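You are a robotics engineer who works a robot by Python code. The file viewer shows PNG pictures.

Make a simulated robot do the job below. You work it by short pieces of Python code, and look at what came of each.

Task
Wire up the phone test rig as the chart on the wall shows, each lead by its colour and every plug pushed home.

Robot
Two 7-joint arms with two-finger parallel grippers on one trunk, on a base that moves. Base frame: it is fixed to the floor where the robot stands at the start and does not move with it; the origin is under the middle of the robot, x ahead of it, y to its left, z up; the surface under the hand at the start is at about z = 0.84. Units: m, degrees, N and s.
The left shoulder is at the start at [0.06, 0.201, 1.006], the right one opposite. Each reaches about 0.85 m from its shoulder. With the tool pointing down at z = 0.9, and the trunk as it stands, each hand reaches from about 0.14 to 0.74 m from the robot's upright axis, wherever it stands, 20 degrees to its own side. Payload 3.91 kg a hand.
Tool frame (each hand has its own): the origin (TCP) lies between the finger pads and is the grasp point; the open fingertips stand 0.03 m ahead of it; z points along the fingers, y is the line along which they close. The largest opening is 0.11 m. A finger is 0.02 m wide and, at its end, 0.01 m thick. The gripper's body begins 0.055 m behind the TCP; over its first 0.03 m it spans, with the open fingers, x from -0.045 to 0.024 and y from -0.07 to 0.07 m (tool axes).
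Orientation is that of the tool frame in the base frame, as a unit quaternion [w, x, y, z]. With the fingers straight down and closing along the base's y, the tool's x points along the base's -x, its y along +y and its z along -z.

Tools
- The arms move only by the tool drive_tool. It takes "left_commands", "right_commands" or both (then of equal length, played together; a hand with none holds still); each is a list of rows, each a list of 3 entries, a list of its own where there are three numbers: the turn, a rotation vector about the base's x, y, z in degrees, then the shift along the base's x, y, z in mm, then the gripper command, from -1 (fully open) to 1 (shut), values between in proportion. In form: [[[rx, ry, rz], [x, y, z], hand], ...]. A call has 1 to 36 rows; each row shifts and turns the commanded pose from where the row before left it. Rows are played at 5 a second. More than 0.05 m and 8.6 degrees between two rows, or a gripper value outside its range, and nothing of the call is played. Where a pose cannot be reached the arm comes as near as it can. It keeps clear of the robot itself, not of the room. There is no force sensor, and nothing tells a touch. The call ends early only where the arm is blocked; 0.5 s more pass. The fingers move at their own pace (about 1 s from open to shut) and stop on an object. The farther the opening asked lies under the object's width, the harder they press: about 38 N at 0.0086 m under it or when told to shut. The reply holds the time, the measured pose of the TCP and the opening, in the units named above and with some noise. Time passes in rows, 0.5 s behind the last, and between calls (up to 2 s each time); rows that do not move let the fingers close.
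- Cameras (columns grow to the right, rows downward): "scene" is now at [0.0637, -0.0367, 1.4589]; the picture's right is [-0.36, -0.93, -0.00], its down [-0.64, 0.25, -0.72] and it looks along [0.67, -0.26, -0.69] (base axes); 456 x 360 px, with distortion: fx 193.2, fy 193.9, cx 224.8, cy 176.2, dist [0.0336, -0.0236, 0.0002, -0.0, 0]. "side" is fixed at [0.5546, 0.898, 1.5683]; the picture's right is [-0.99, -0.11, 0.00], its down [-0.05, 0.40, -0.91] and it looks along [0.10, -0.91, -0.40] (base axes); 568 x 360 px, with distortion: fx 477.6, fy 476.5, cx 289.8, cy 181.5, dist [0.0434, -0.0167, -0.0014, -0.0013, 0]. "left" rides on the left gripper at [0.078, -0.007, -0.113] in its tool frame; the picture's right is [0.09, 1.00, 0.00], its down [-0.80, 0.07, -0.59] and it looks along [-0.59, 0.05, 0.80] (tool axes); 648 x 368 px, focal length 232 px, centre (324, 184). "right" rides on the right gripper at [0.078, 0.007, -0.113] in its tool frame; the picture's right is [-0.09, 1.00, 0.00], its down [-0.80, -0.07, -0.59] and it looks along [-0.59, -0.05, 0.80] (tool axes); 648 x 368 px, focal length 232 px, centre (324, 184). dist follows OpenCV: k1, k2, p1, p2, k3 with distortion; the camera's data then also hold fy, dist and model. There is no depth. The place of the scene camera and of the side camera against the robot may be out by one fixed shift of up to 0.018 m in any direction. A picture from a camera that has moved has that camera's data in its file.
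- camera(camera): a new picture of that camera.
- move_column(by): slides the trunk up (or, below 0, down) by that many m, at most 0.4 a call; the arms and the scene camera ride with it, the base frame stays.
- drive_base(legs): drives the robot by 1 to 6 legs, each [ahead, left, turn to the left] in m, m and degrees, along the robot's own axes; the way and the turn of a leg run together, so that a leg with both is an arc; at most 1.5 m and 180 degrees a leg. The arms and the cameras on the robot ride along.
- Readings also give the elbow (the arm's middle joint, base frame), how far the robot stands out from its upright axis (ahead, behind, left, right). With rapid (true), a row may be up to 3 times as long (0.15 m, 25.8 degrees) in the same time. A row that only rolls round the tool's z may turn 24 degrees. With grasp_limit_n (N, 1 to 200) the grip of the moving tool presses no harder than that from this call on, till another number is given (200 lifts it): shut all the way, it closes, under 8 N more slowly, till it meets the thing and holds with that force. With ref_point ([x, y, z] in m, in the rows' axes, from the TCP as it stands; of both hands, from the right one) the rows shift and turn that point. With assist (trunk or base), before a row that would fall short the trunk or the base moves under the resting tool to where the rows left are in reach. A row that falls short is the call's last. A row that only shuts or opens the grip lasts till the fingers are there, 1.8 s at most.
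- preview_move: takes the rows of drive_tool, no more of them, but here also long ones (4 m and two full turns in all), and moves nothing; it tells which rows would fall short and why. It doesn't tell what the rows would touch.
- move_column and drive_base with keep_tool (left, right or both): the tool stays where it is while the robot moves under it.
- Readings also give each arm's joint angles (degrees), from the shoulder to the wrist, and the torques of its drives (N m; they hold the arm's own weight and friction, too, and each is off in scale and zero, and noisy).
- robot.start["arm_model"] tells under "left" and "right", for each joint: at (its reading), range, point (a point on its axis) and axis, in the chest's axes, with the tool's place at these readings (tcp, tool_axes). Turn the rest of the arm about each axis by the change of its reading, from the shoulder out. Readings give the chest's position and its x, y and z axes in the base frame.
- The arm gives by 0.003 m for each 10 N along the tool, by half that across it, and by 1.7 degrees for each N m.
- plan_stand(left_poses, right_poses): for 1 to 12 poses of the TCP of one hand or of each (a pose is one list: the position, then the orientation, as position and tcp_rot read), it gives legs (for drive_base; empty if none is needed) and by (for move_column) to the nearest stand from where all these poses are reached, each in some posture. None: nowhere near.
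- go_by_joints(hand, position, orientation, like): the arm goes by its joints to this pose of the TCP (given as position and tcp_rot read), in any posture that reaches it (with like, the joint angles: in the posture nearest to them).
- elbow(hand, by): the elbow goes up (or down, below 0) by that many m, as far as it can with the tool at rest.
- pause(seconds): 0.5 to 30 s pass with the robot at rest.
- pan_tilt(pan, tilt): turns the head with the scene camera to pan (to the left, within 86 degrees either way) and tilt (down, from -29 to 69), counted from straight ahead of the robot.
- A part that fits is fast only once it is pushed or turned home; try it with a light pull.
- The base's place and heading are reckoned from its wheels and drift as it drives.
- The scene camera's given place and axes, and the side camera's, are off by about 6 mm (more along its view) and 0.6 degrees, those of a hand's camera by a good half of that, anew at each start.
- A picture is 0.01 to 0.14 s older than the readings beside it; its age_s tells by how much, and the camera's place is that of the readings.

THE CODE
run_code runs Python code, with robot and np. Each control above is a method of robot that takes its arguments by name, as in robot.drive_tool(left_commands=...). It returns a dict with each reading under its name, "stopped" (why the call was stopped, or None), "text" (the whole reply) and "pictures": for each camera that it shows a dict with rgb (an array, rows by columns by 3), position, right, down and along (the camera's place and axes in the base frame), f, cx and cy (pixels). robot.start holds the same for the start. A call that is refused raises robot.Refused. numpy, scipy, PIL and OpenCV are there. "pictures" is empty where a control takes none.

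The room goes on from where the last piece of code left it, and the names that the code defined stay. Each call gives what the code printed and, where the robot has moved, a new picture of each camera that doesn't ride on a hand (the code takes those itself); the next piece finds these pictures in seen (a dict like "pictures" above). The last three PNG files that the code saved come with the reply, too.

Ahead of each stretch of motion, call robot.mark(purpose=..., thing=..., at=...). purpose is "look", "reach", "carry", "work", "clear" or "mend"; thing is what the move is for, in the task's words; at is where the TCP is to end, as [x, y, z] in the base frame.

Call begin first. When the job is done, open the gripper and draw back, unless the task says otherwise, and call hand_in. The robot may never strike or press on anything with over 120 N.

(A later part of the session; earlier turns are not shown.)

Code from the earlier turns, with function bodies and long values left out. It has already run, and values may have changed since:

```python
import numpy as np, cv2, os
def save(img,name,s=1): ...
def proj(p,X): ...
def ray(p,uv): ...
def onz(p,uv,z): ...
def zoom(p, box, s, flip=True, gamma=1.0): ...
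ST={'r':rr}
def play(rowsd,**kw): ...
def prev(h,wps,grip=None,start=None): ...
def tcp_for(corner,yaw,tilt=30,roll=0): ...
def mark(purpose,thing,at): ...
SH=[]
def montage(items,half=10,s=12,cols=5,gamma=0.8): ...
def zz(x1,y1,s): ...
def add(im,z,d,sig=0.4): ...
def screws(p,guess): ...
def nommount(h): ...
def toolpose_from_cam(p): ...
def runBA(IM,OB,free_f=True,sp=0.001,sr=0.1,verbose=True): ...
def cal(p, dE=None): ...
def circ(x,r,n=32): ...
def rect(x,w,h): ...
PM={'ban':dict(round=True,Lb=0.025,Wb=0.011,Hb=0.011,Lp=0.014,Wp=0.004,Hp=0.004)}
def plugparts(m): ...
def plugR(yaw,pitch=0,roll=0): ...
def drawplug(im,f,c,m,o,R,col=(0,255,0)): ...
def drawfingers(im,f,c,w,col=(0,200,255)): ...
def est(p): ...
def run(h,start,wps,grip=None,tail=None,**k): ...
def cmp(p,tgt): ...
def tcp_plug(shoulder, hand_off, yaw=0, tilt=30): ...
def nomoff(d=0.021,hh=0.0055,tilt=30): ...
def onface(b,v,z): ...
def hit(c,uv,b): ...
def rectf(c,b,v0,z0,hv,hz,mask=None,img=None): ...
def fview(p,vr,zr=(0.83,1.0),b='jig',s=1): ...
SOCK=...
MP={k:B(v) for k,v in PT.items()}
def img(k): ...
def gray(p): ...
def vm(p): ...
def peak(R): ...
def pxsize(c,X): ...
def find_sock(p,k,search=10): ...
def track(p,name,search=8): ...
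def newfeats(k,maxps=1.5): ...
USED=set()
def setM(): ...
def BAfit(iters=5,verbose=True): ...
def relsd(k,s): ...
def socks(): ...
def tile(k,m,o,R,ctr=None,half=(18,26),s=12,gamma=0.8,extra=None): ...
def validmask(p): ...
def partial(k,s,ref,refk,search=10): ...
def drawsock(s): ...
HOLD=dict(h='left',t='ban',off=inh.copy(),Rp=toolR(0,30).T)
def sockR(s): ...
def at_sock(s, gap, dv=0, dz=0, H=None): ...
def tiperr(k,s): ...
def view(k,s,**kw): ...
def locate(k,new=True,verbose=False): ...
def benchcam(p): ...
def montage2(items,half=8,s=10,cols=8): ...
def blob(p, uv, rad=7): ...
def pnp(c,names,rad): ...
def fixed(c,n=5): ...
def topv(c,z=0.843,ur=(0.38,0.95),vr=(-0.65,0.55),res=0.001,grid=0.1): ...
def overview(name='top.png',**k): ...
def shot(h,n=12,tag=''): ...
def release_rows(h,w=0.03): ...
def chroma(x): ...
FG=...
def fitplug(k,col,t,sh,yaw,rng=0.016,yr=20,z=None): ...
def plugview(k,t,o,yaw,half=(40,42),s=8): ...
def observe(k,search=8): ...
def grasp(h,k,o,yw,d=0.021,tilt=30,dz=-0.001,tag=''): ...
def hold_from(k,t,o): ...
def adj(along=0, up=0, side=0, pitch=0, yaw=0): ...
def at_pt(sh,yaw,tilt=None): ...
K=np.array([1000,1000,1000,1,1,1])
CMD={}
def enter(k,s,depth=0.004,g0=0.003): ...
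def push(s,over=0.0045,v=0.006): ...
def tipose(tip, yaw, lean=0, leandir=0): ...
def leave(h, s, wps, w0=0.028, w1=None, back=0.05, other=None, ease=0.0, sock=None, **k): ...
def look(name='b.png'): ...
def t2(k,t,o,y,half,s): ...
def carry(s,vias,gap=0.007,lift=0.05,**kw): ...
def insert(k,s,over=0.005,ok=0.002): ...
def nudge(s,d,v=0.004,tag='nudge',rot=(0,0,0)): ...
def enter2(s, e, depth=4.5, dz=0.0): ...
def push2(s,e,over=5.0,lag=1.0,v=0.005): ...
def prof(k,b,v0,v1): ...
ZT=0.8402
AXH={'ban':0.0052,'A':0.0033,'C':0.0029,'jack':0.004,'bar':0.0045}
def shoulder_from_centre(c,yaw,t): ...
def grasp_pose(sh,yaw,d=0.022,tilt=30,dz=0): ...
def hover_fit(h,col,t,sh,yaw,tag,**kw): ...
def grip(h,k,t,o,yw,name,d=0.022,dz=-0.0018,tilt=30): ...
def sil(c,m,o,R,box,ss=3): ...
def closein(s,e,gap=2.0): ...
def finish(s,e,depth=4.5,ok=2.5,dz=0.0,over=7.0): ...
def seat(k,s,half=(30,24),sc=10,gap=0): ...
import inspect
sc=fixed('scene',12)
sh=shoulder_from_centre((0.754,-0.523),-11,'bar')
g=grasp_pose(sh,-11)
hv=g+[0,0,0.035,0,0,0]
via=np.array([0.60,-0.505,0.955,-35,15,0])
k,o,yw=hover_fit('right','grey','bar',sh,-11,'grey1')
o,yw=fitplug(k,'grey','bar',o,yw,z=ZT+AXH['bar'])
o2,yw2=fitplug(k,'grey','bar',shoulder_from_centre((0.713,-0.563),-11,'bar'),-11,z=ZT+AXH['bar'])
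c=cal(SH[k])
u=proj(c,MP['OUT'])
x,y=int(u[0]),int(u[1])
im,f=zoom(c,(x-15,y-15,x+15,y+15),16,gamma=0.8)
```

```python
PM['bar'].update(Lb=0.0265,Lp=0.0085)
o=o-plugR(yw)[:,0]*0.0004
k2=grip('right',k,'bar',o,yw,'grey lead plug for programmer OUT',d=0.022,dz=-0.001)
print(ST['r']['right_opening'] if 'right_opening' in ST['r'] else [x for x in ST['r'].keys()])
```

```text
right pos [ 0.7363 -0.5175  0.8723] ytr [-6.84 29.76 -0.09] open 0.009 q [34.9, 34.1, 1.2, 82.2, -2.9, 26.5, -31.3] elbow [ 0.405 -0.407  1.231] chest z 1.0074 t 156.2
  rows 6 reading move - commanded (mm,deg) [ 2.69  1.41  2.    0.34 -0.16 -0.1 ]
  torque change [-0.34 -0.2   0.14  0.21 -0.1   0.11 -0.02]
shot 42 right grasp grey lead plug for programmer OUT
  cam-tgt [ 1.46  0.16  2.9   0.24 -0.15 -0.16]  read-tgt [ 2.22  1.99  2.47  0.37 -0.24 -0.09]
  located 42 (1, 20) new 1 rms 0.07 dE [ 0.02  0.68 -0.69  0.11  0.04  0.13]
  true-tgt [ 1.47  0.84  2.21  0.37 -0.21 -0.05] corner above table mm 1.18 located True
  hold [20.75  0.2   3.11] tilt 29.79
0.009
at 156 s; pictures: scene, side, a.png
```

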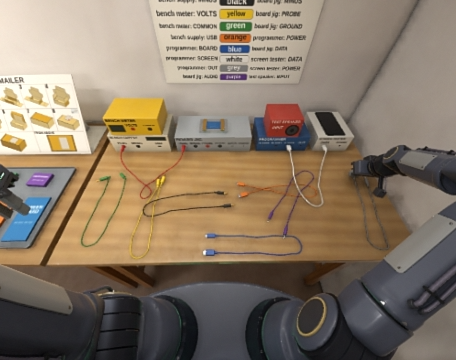

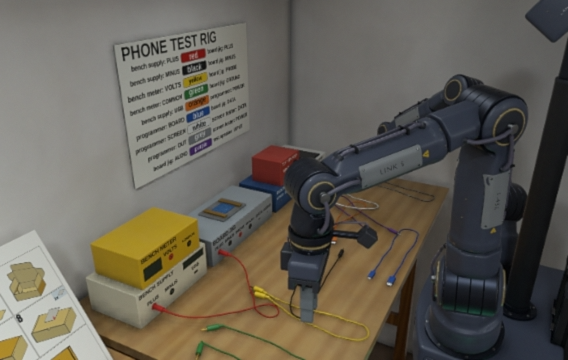

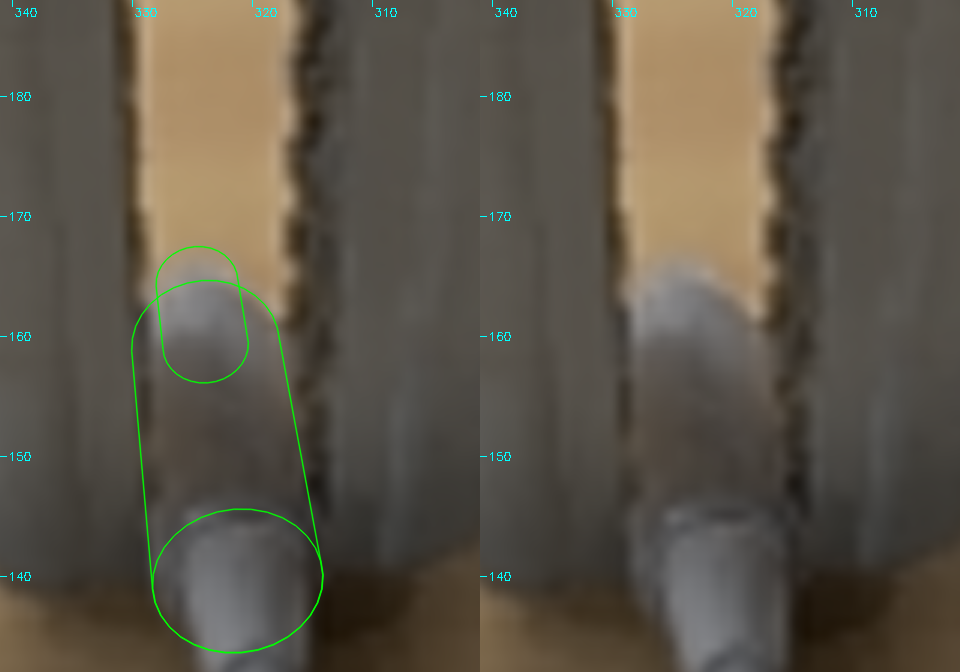

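```python
adj(along=-0.3)
k=carry('OUT',[at_pt([0.80,-0.42,0.90],-3)],gap=0.008,lift=0.045)
e=tiperr(k,'OUT'); save(view(k,'OUT'),'a.png'); save(zoom(SH[k],(0,0,648,368),2)[0],'b.png')
```

```text
right pos [ 0.8399 -0.3369  0.9003] ytr [ 0.99 29.83 -0.22] open 0.0089 q [6.7, 41.4, -7.0, 76.4, -12.8, 29.8, -8.5] elbow [ 0.471 -0.316  1.235] chest z 1.0074 t 159.1
  rows 9 reading move - commanded (mm,deg) [-5.99  0.02 -0.4  -0.35  0.29 -0.13]
shot 43 right near OUT
  located 43 (4, 32) new 0 rms 0.02 dE [-0.24  1.33  0.86  0.09 -0.    0.05]
  true-tgt [-3.36  1.64  2.16 -0.04  0.05 -0.24]
  tip - socket (u,v,z) mm [-11.33   1.6    2.23] plug yaw/pitch/roll [-0.04  0.05 -0.24]
  tip - socket (u,v,z) mm [-11.33   1.6    2.23] plug yaw/pitch/roll [-0.04  0.05 -0.24]
at 159 s; pictures: scene, side, a.png, b.png
```

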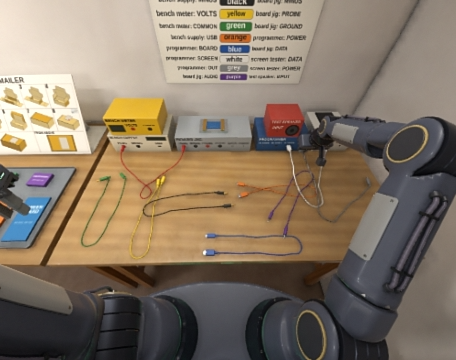

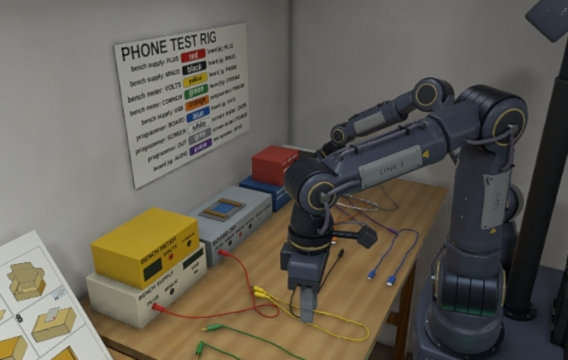

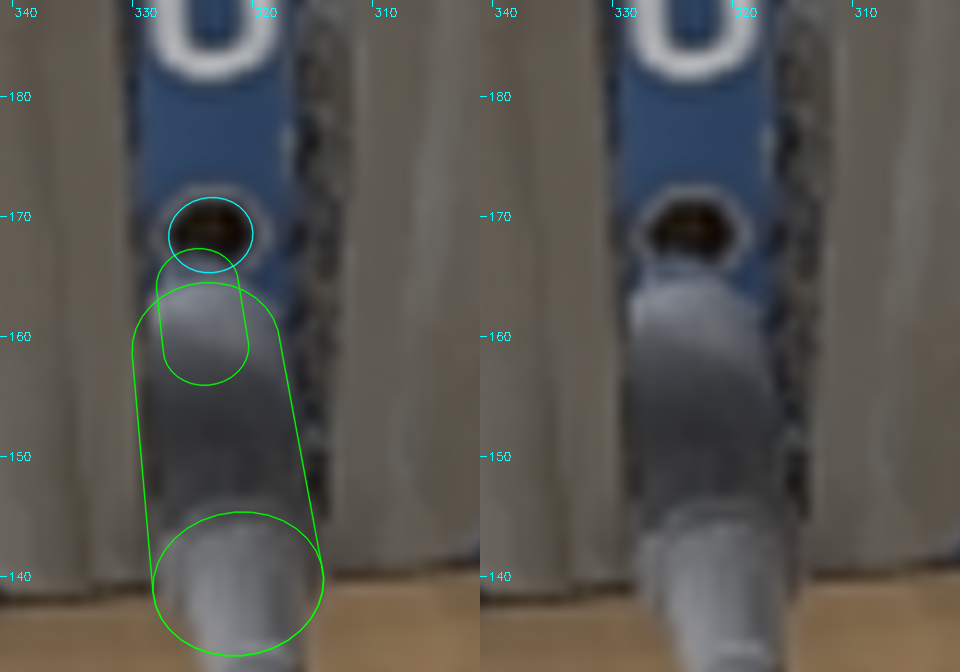

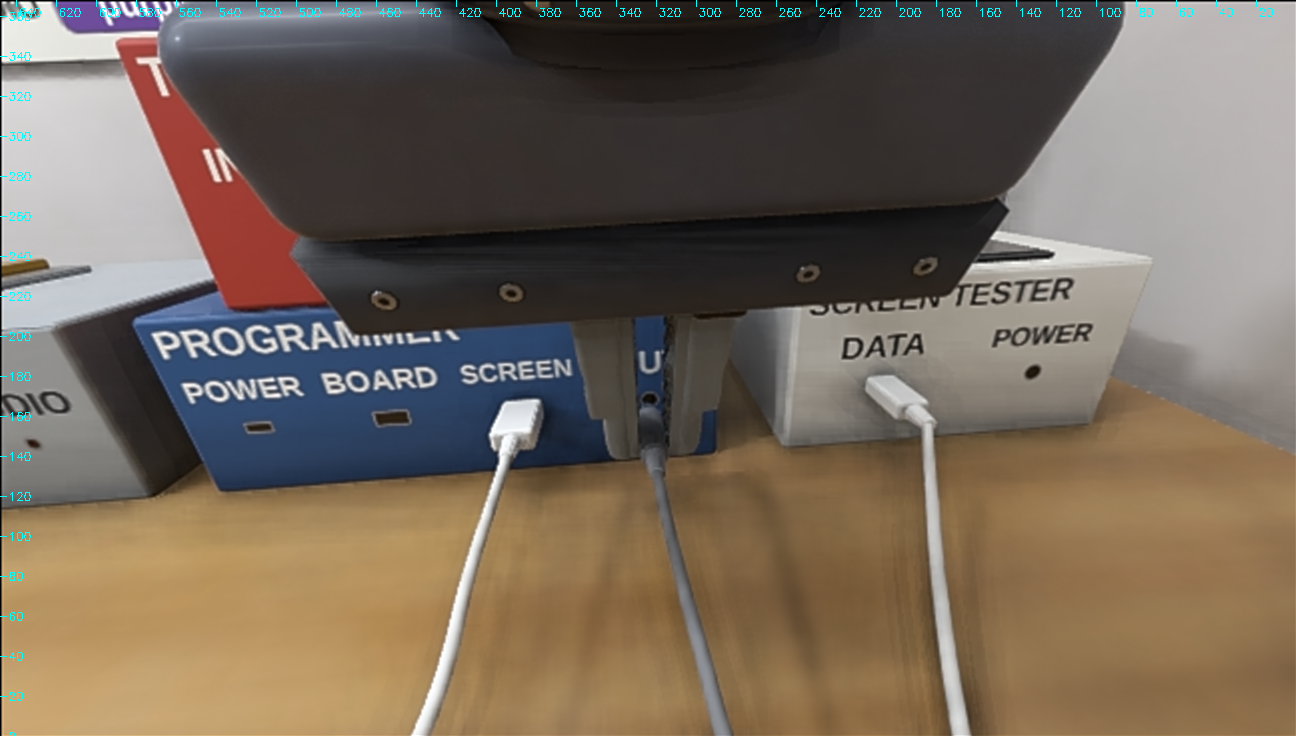

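```python
k1,e=closein('OUT',e); save(view(k1,'OUT'),'a.png')
```

```text
shot 44 right close OUT
  located 44 (3, 39) new 0 rms 0.02 dE [ 0.15  1.3  -0.26  0.03 -0.05  0.02]
  tip - socket (u,v,z) mm [-1.28 -0.45  0.98] plug yaw/pitch/roll [ 0.01 -0.1  -0.2 ]
at 161 s; pictures: scene, side, a.png
```

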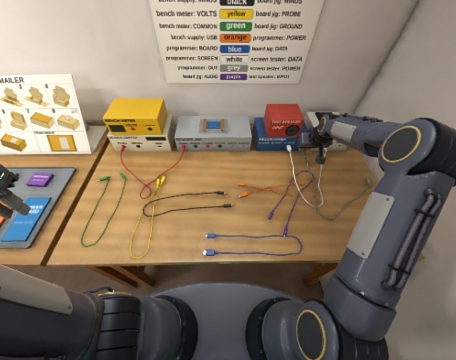

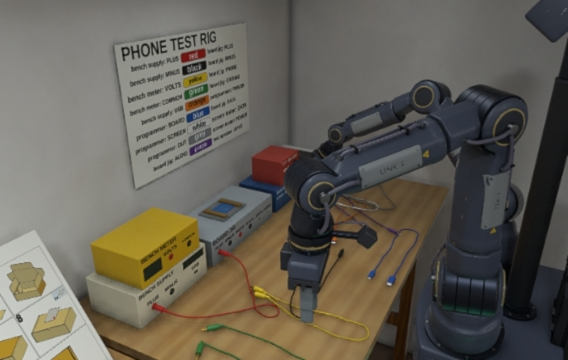

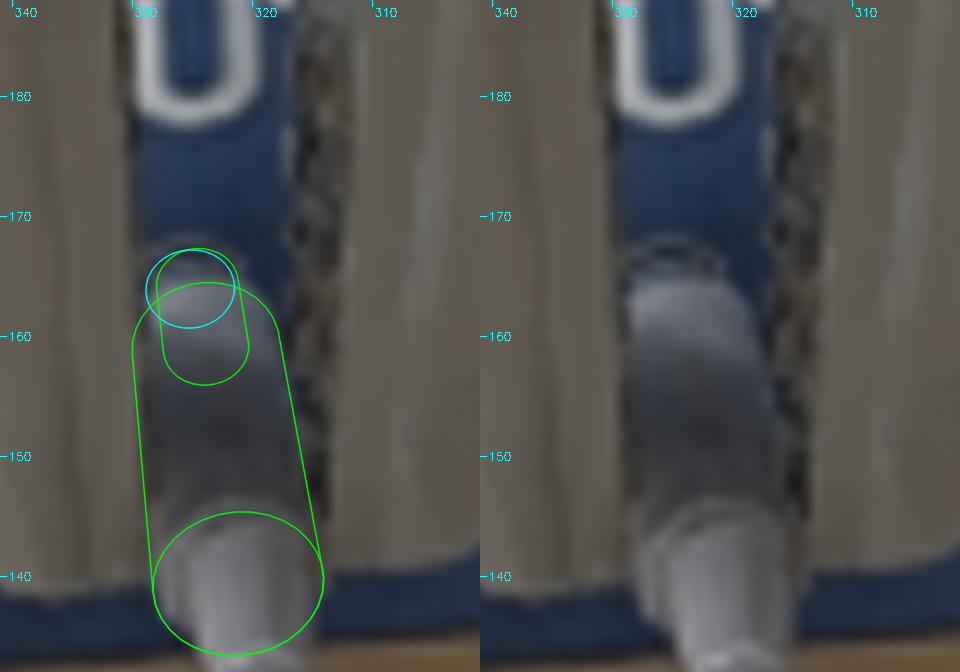

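```python
k1,k2,e=finish('OUT',e,depth=4.5,ok=2.5,dz=0.15,over=7)
```

```text
shot 45 right enter OUT
  located 45 (3, 41) new 0 rms 0.03 dE [-0.6   0.66 -0.33  0.03  0.04 -0.03]
  dtorque [-2.33  0.24  0.46 -2.2   0.07 -1.21  0.04]
  tip - socket (u,v,z) mm [ 2.12 -0.22  1.  ] plug yaw/pitch/roll [-0.1  -0.42 -0.27]
at 162 s; pictures: scene, side, a.png
```

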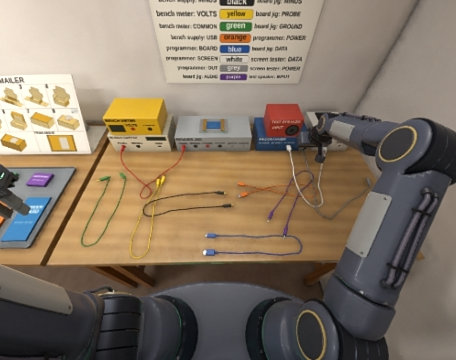

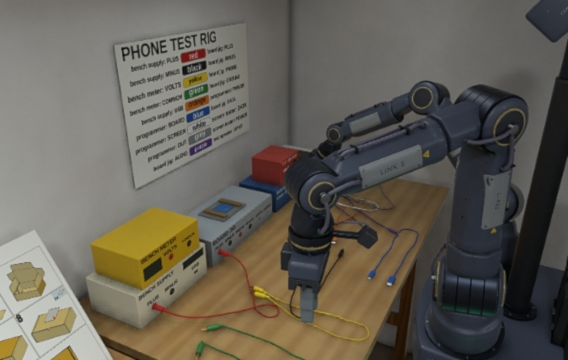

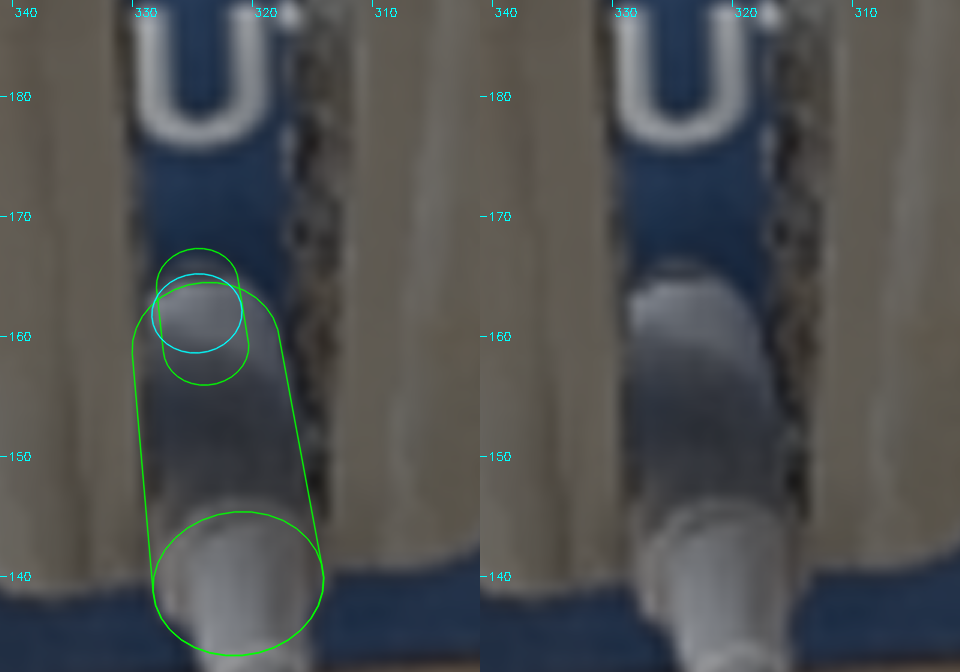

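```python
k2,e=nudge('OUT',(3.0,0.1,-0.6)); save(view(k2,'OUT'),'a.png')
```

```text
shot 46 right nudge OUT
  located 46 (4, 43) new 0 rms 0.02 dE [-1.43 -0.34  0.33  0.11 -0.04 -0.01]
  lag [-3.91  1.03  4.85 -0.04 -0.38 -0.45] dtorque [-0.88  0.22  0.44 -2.32  0.08 -1.04  0.03] q [7.0, 44.4, -6.6, 70.8, -12.4, 32.8, -8.9]
  tip - socket (u,v,z) mm [ 5.94 -0.11  0.98] plug yaw/pitch/roll [-0.01 -0.43 -0.21]
at 163 s; pictures: scene, side, a.png
```

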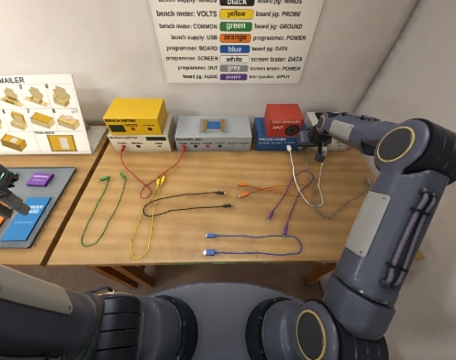

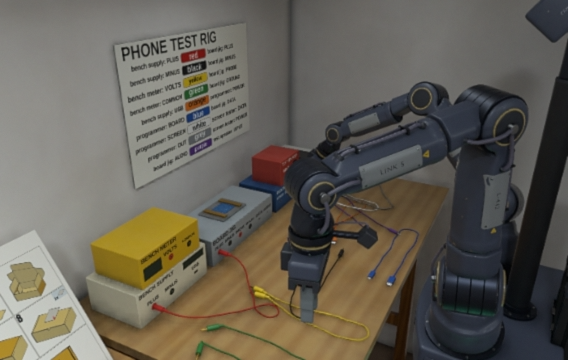

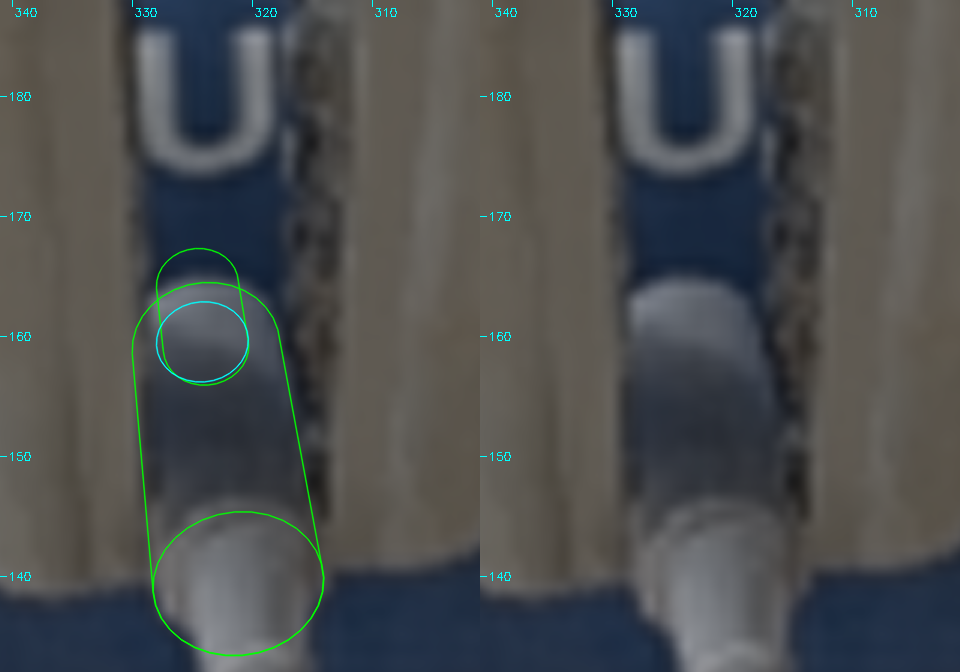

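```python
k2,e=nudge('OUT',(7.0,0,0.8),v=0.005); save(view(k2,'OUT'),'a.png')
```

```text
shot 47 right nudge OUT
  located 47 (4, 44) new 0 rms 0.02 dE [ 0.05  0.27  0.19  0.02 -0.05 -0.02]
  lag [-9.42  1.15  4.2  -0.13 -1.16 -0.42] dtorque [-3.55  0.38  1.58 -6.12  0.24 -3.29 -0.02] q [6.9, 45.2, -6.6, 69.2, -12.4, 34.5, -8.8]
  tip - socket (u,v,z) mm [7.05 0.08 0.65] plug yaw/pitch/roll [-0.1  -1.21 -0.18]
at 164 s; pictures: scene, side, a.png
```

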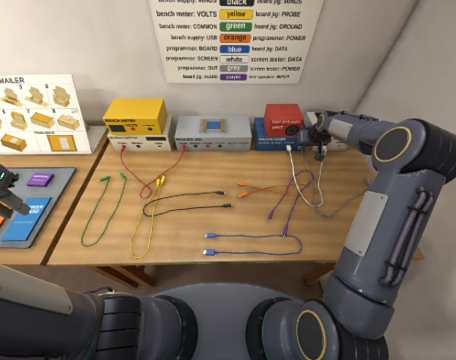

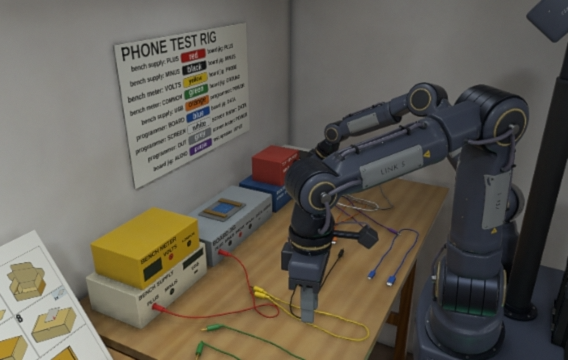

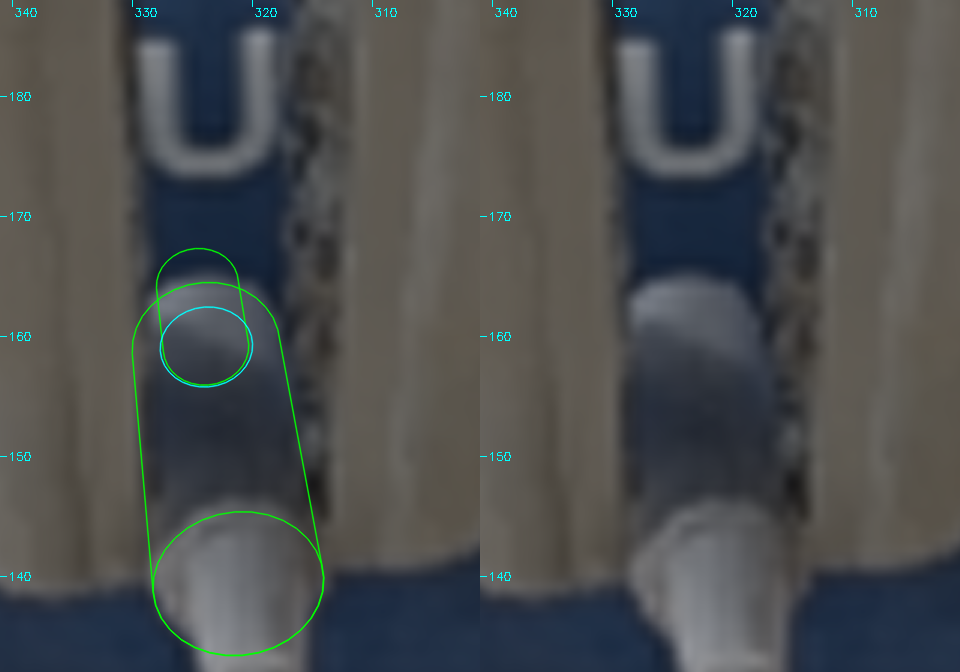

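```python
USED.add('OUT'); sc=fixed('scene',12)
save(topv(sc,z=0.845,ur=(0.50,0.86),vr=(-0.64,-0.28),res=0.0004,grid=0.02),'a.png')
```

```text
at 164 s; pictures: a.png
```

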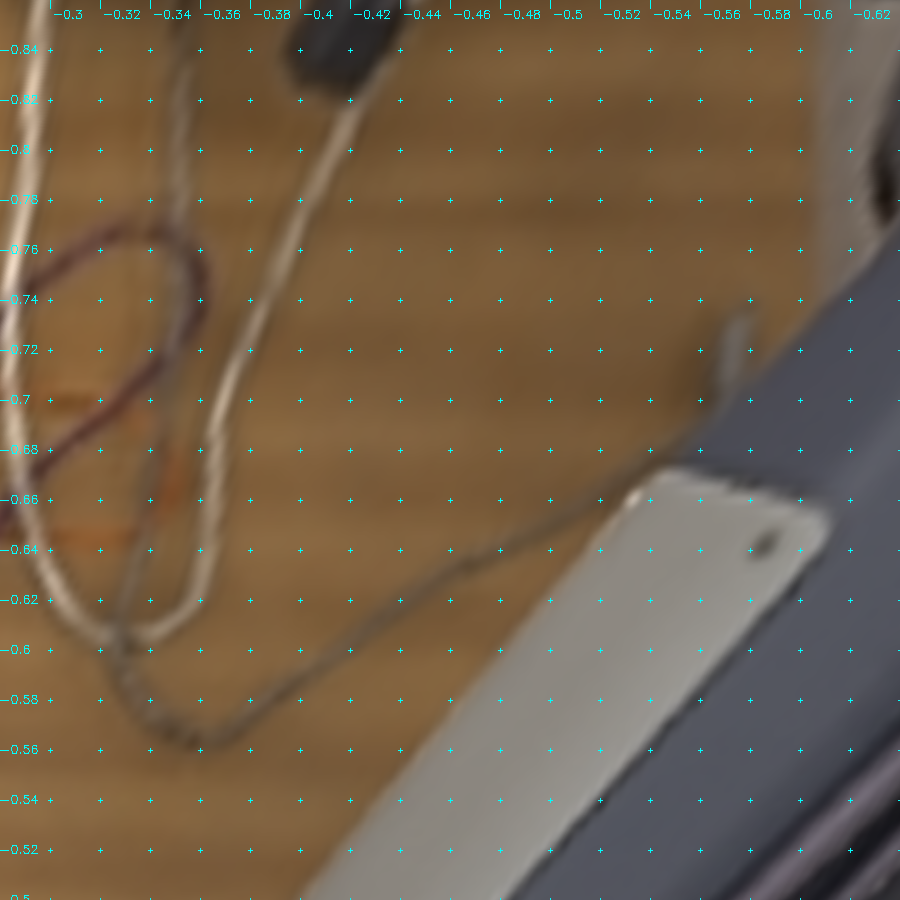

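```python
sd=fixed('side',12)
a=cv2.resize(sc['rgb'][0:160,290:380],None,fx=6,fy=6,interpolation=cv2.INTER_CUBIC); b=cv2.resize(sd['rgb'][0:160,250:340],None,fx=6,fy=6,interpolation=cv2.INTER_CUBIC)
a=np.clip((a.astype(float)-60)*1.8,0,255).astype(np.uint8); b=np.clip((b.astype(float)-60)*2.2,0,255).astype(np.uint8)
for im,c,x0 in((a,sc,290),(b,sd,250)):
    for v,col in((-0.63,(255,0,0)),(-0.65,(0,255,0)),(-0.67,(0,0,255))):
        for u in (1.02,1.04,1.06,1.08):
            p=proj(c,np.array([u,v,1.2 if u!=1.04 else 1.25]))
            cv2.circle(im,(int((p[0]-x0+0.5)*6),int((p[1]+0.5)*6)),3,col,-1)
save(np.hstack([a,b]),'a.png'); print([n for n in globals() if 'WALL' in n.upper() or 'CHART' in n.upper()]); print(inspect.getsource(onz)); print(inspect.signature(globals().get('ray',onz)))
```

```text
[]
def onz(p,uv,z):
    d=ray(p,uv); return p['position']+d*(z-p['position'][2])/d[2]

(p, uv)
at 164 s; pictures: a.png
```

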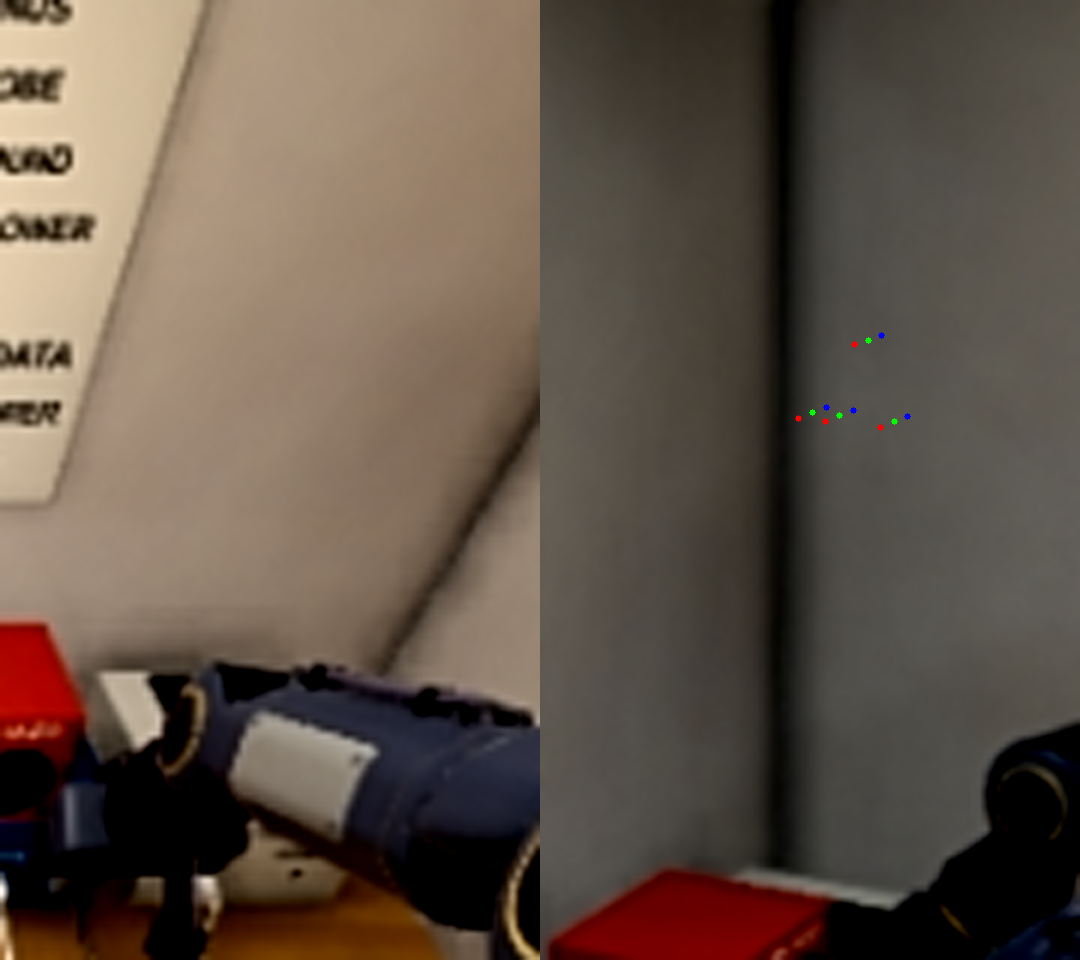

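```python
def line2(c,uv):
    d=ray(c,np.array(uv,float)); return c['position'][:2],d[:2]/np.linalg.norm(d[:2])
for ps in [(290+400/6-0.5,648/6-0.5),(290+530/6-0.5,412/6-0.5)]:
    for pd in [(250+(783-540)/6-0.5,20),(250+(778-540)/6-0.5,130)]:
        p1,d1=line2(sc,ps); p2,d2=line2(sd,pd); t=np.linalg.solve(np.c_[d1,-d2],p2-p1); print(np.round(p1+d1*t[0],4))
# table's right edge from the hand camera
c=cal(SH[41]); print([np.round(onz(c,np.array(p,float),ZT),4) for p in [(648-760/2,368-395/2),(648-1130/2,368-730/2)]])
```

```text
[ 1.1004 -0.6459]
[ 1.1044 -0.649 ]
[ 1.0911 -0.6284]
[ 1.095  -0.6315]
[array([ 0.8315, -0.6093,  0.8402]), array([ 0.6505, -0.6093,  0.8402])]
at 164 s; pictures: none, as the robot has not moved
```

```python
c=cal(SH[41]); R=c['R']; 
def ontool(px,x=0.024):
    d=R.T@ray(c,np.array(px,float)); p=R.T@(c['position']-c['tcp']); return np.round(p+d*(x-p[0])/d[0],4)
for nm,(X,Y) in dict(railL=(292,258),railL2=(356,334),railR=(1008,210),railR2=(950,293),bodyL=(160,55),bodyL2=(285,228),bodyR=(1122,15),bodyR2=(1012,188)).items():
    print(nm,ontool((648-X/2,368-Y/2)),ontool((648-X/2,368-Y/2),0.015))
g=sc['rgb'].astype(float).mean(2); pts=[]
for y in range(2,108,3):
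    x0=int(round(356+(108-y)*0.55)); seg=g[y,max(x0-8,0):x0+9]; i=np.argmin(cv2.GaussianBlur(seg[None],(0,0),0.7)[0]-np.linspace(seg[0],seg[-1],len(seg)))
    if 0<i<len(seg)-1:
        a_,b_,c_=seg[i-1:i+2]; pts.append((x0-8+i+0.5*(a_-c_)/(a_-2*b_+c_+1e-9),y))
for ps in pts[::2]:
    p1,d1=line2(sc,ps); p2,d2=line2(sd,(289.7,80)); t=np.linalg.solve(np.c_[d1,-d2],p2-p1); print(np.round(ps,1),np.round(p1+d1*t[0],4))
ims=[]
for kk in (41,43,47):
    im=SH[kk]['rgb'][::-1,::-1].astype(float); ims.append(np.clip((im-110)*2.6,0,255).astype(np.uint8)[:,320:])
save(cv2.resize(np.hstack(ims),None,fx=1.6,fy=1.6,interpolation=cv2.INTER_CUBIC),'a.png')
```

```text
railL [ 0.024   0.0538 -0.0734] [ 0.015   0.0612 -0.0665]
railL2 [ 0.024   0.0532 -0.0566] [ 0.015   0.0606 -0.047 ]
railR [ 0.024  -0.0532 -0.0744] [ 0.015  -0.0626 -0.0676]
railR2 [ 0.024  -0.0533 -0.0569] [ 0.015  -0.0627 -0.0473]
bodyL [ 0.024   0.0511 -0.0991] [ 0.015   0.0581 -0.0962]
bodyL2 [ 0.024   0.0517 -0.0784] [ 0.015   0.0588 -0.0723]
bodyR [ 0.024  -0.0504 -0.0992] [ 0.015  -0.0594 -0.0963]
bodyR2 [ 0.024  -0.0514 -0.0782] [ 0.015  -0.0605 -0.072 ]
[416.8   2. ] [ 1.0965 -0.6376]
[413.3   8. ] [ 1.0954 -0.6355]
[410.  14.] [ 1.0952 -0.6352]
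[406.8  20. ] [ 1.0956 -0.6359]
[403.7  26. ] [ 1.0966 -0.6377]
[400.4  32. ] [ 1.0968 -0.6381]
[396.8  38. ] [ 1.0962 -0.6371]
[393.1  44. ] [ 1.0954 -0.6356]
[389.7  50. ] [ 1.096  -0.6367]
[386.6  56. ] [ 1.0975 -0.6394]
[382.8  62. ] [ 1.0969 -0.6384]
[378.9  68. ] [ 1.0958 -0.6363]
[375.7  74. ] [ 1.0973 -0.6391]
[371.9  80. ] [ 1.0966 -0.6377]
[368.1  86. ] [ 1.0959 -0.6365]
[364.9  92. ] [ 1.098  -0.6403]
[361.  98.] [ 1.0968 -0.6382]
[357.5 104. ] [ 1.0979 -0.6402]
at 164 s; pictures: a.png
```

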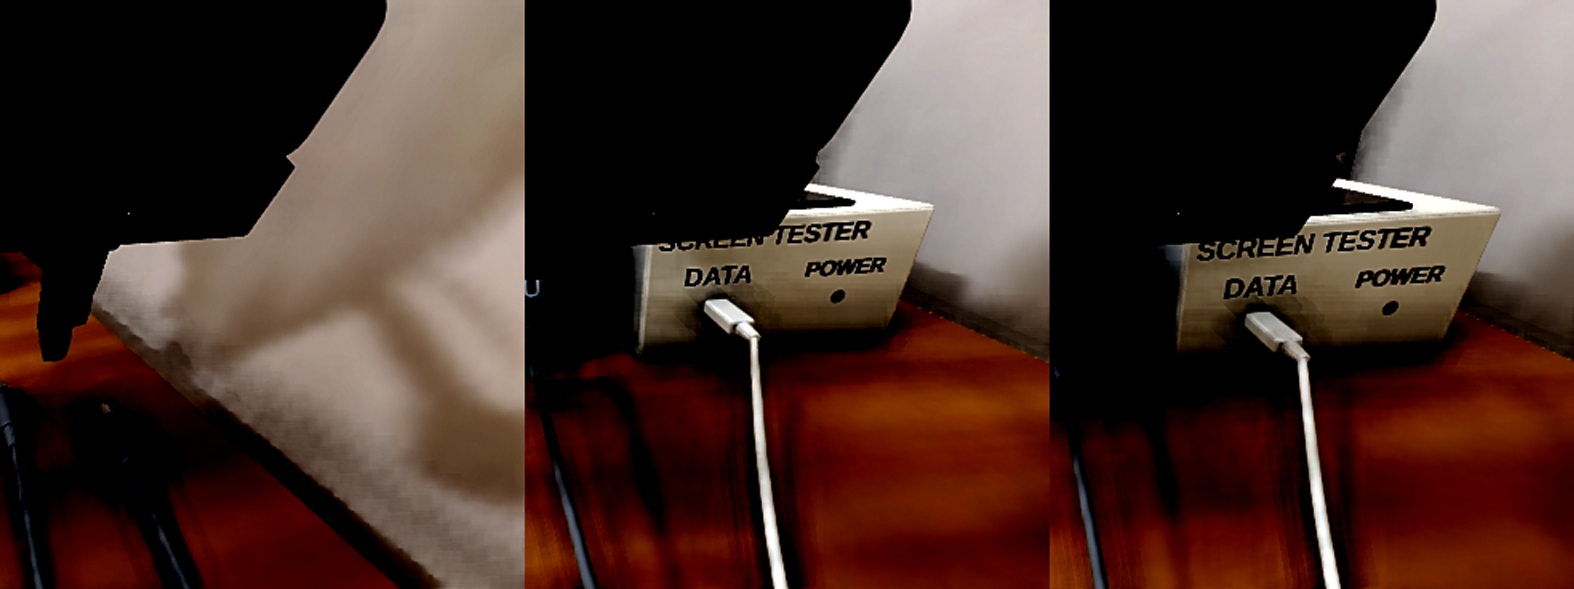

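```python
sh=shoulder_from_centre((0.714,-0.571),-15,'bar'); g=grasp_pose(sh,-20); hv=g+[-0.003,0.005,0.035,0,0,0]
mark('reach','grey lead plug for screen tester POWER',g)
leave('right',CMD['right'],[np.array([0.745,-0.47,0.945,-12,30,0]),hv],w0=0.026,w1=0.026,ease=0.0082)
k,o,yw=hover_fit('right','grey','bar',sh,-15,'grey2',yr=30)
```

```text
right pos [ 0.6936 -0.5573  0.9133] ytr [-19.95  30.02  -0.13] open 0.0256 q [32.1, 26.9, -6.9, 85.2, -2.7, 27.4, -21.3] elbow [ 0.379 -0.387  1.264] chest z 1.0079 t 167.2
shot 48 right hover grey2
  located 48 (0, 5) new 1 rms 0.01 dE [-0.76  0.76 -0.46 -0.01  0.02  0.06]
  plug shoulder [ 0.7306 -0.5734  0.8445] yaw -9.8 cost 1109
at 167 s; pictures: scene, side, a.png, b.png
```

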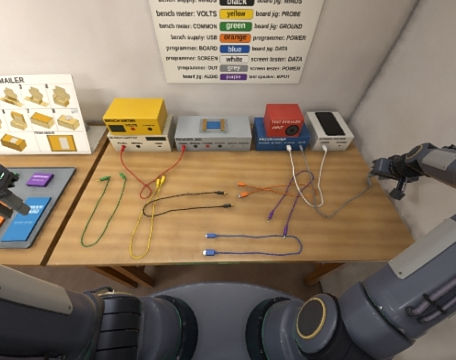

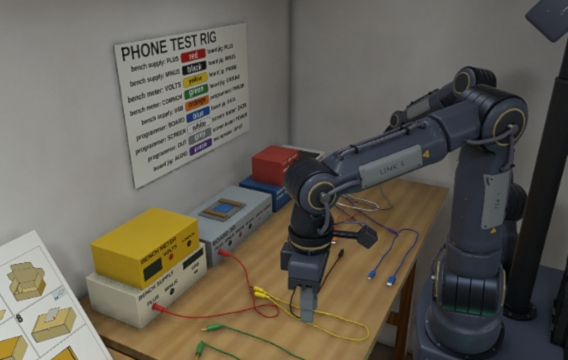

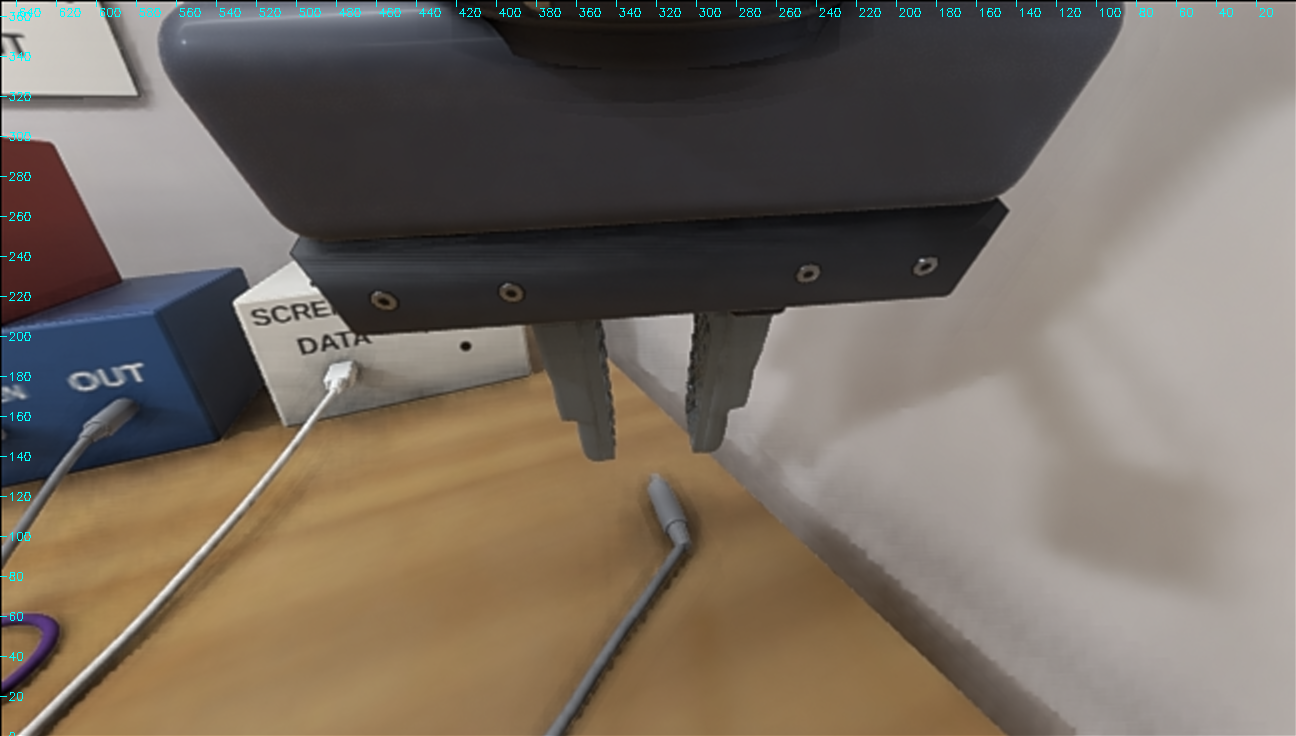

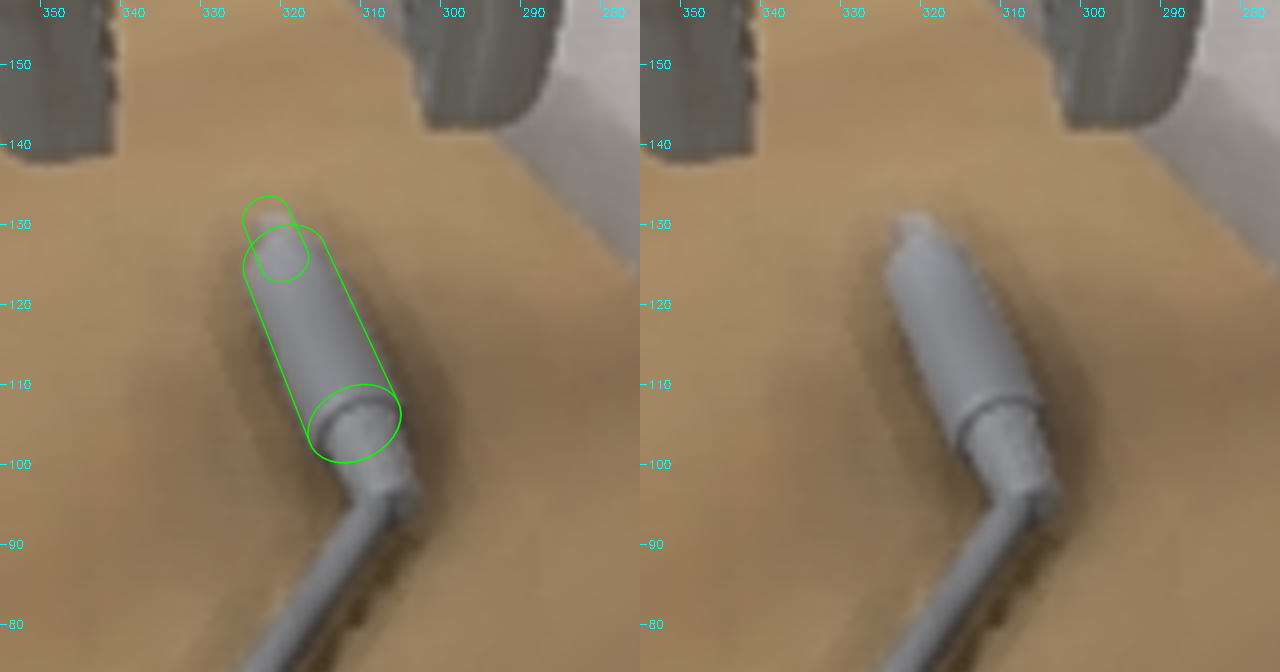

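```python
save(np.hstack([seat(k,'OUT',half=(26,20),sc=12),seat(k,'tDATA',half=(26,20),sc=12)]),'b.png')
o=o-plugR(yw)[:,0]*0.0012
cen=o-plugR(yw)[:,0]*0.016; yw=-12.0; o=cen+plugR(yw)[:,0]*0.016
k2=grip('right',k,'bar',o,yw,'grey lead plug for screen tester POWER',d=0.022,dz=-0.0015)
```

```text
right pos [ 0.7009 -0.5651  0.8705] ytr [-12.17  30.39   0.03] open 0.0082 q [41.6, 32.8, 1.8, 82.3, 1.0, 25.9, -35.2] elbow [ 0.383 -0.416  1.232] chest z 1.0079 t 169.2
  rows 7 reading move - commanded (mm,deg) [ 1.49  2.17  0.46 -0.08  0.35  0.05]
  torque change [ 1.56  2.27 -0.9   2.18 -0.18  0.31  0.  ]
shot 49 right grasp grey lead plug for screen tester POWER
  cam-tgt [-0.54  0.12  0.96 -0.24  0.44  0.  ]  read-tgt [-0.1   2.73  1.17 -0.17  0.39  0.03]
  located 49 (0, 7) new 0 rms 0.03 dE [ 0.36  0.83 -0.17  0.01  0.   -0.05]
  true-tgt [-0.18  0.94  0.79 -0.29  0.44  0.01] corner above table mm -0.66 located True
  hold [22.14  0.2   4.96] tilt 30.44
at 169 s; pictures: scene, side, b.png, a.png
```

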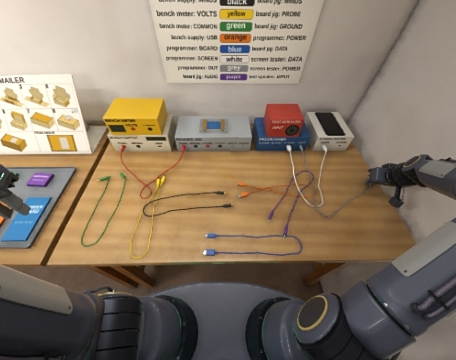

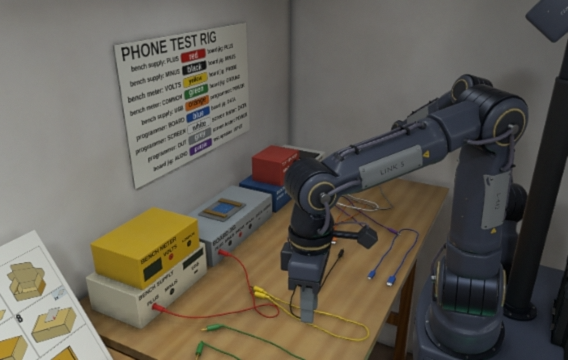

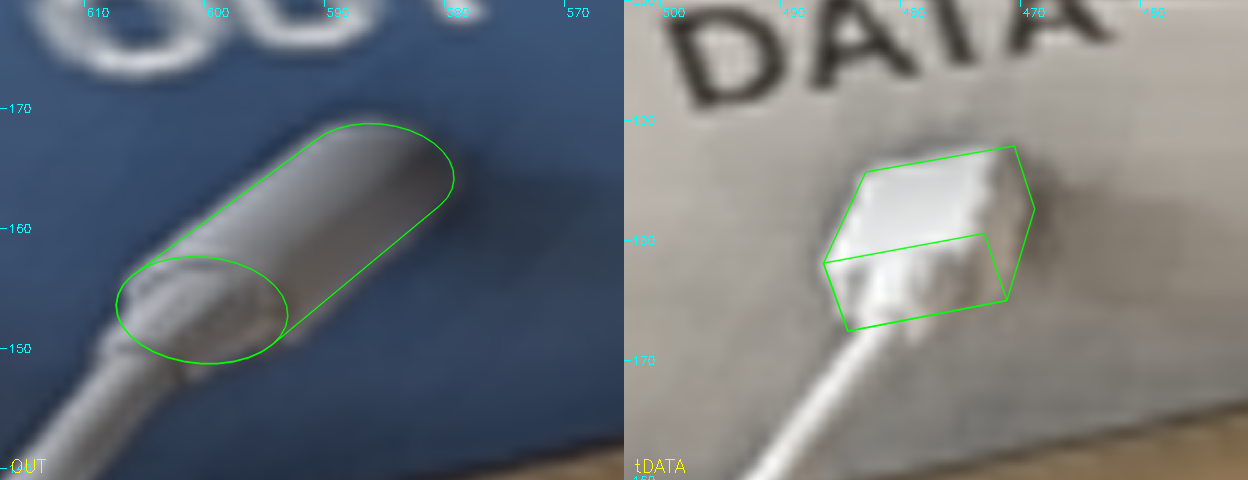

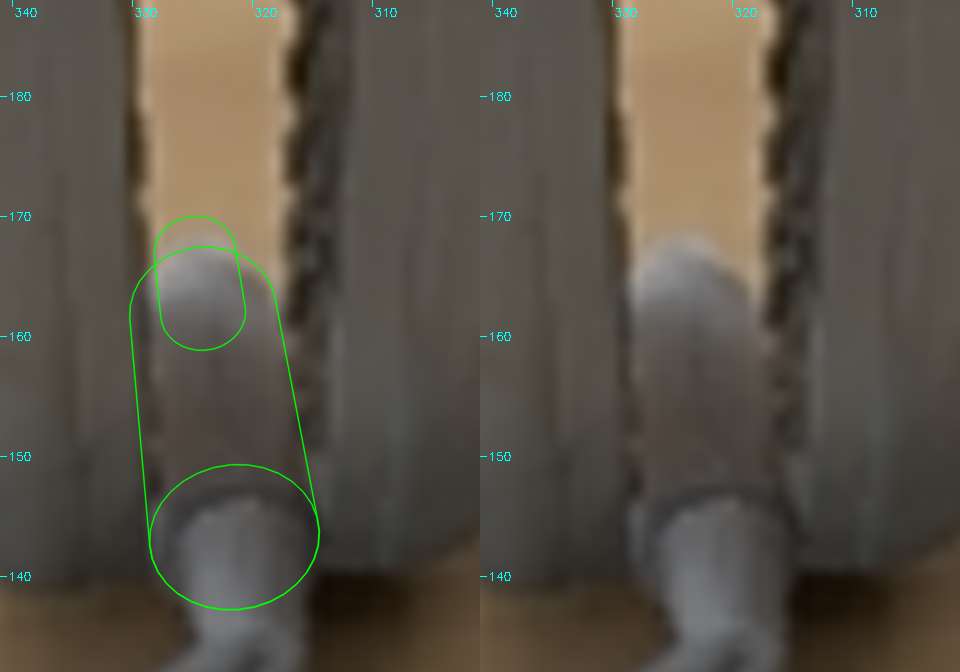

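```python
adj(up=-0.8,along=-0.3)
def carry(s,vias,gap=0.007,lift=0.05,**kw):
    h=HOLD['h']; st=CMD[h]; pre=at_sock(s,gap); mark('carry',HOLD['name'],at_sock(s,-PM[HOLD['t']]['Lp']))
    wp=([st+[0,0,lift,0,0,0]] if lift else [])+vias+[at_sock(s,gap+0.03,dz=0.012),pre]
    CMD[h]=run(h,st,wp,tail=[1.0],**kw); k=shot(h,tag='near '+s); locate(k); print('  true-tgt',np.round((est(SH[k])-CMD[h])*K,2)); return k
k=carry('tPOWER',[at_pt([0.775,-0.535,0.885],-6)],gap=0.008,lift=0.025)
e=tiperr(k,'tPOWER'); save(view(k,'tPOWER'),'a.png'); save(zoom(SH[k],(0,0,648,368),2)[0],'b.png')
```

```text
right pos [ 0.8469 -0.5091  0.8921] ytr [ 1.   30.63 -0.08] open 0.0082 q [28.8, 48.9, 2.6, 52.6, -3.7, 42.9, -33.2] elbow [ 0.471 -0.397  1.175] chest z 1.0079 t 171.0
  rows 8 reading move - commanded (mm,deg) [ 1.82 -2.   -6.01  0.16 -0.2  -0.11]
shot 50 right near tPOWER
  located 50 (0, 13) new 0 rms 0.05 dE [ 0.29 -1.71  0.1  -0.01  0.11 -0.07]
  true-tgt [ 1.69 -0.01 -4.76 -0.16  0.16 -0.07]
  tip - socket (u,v,z) mm [-6.13 -0.33 -4.7 ] plug yaw/pitch/roll [-0.18  0.16 -0.07]
at 171 s; pictures: scene, side, a.png, b.png
```

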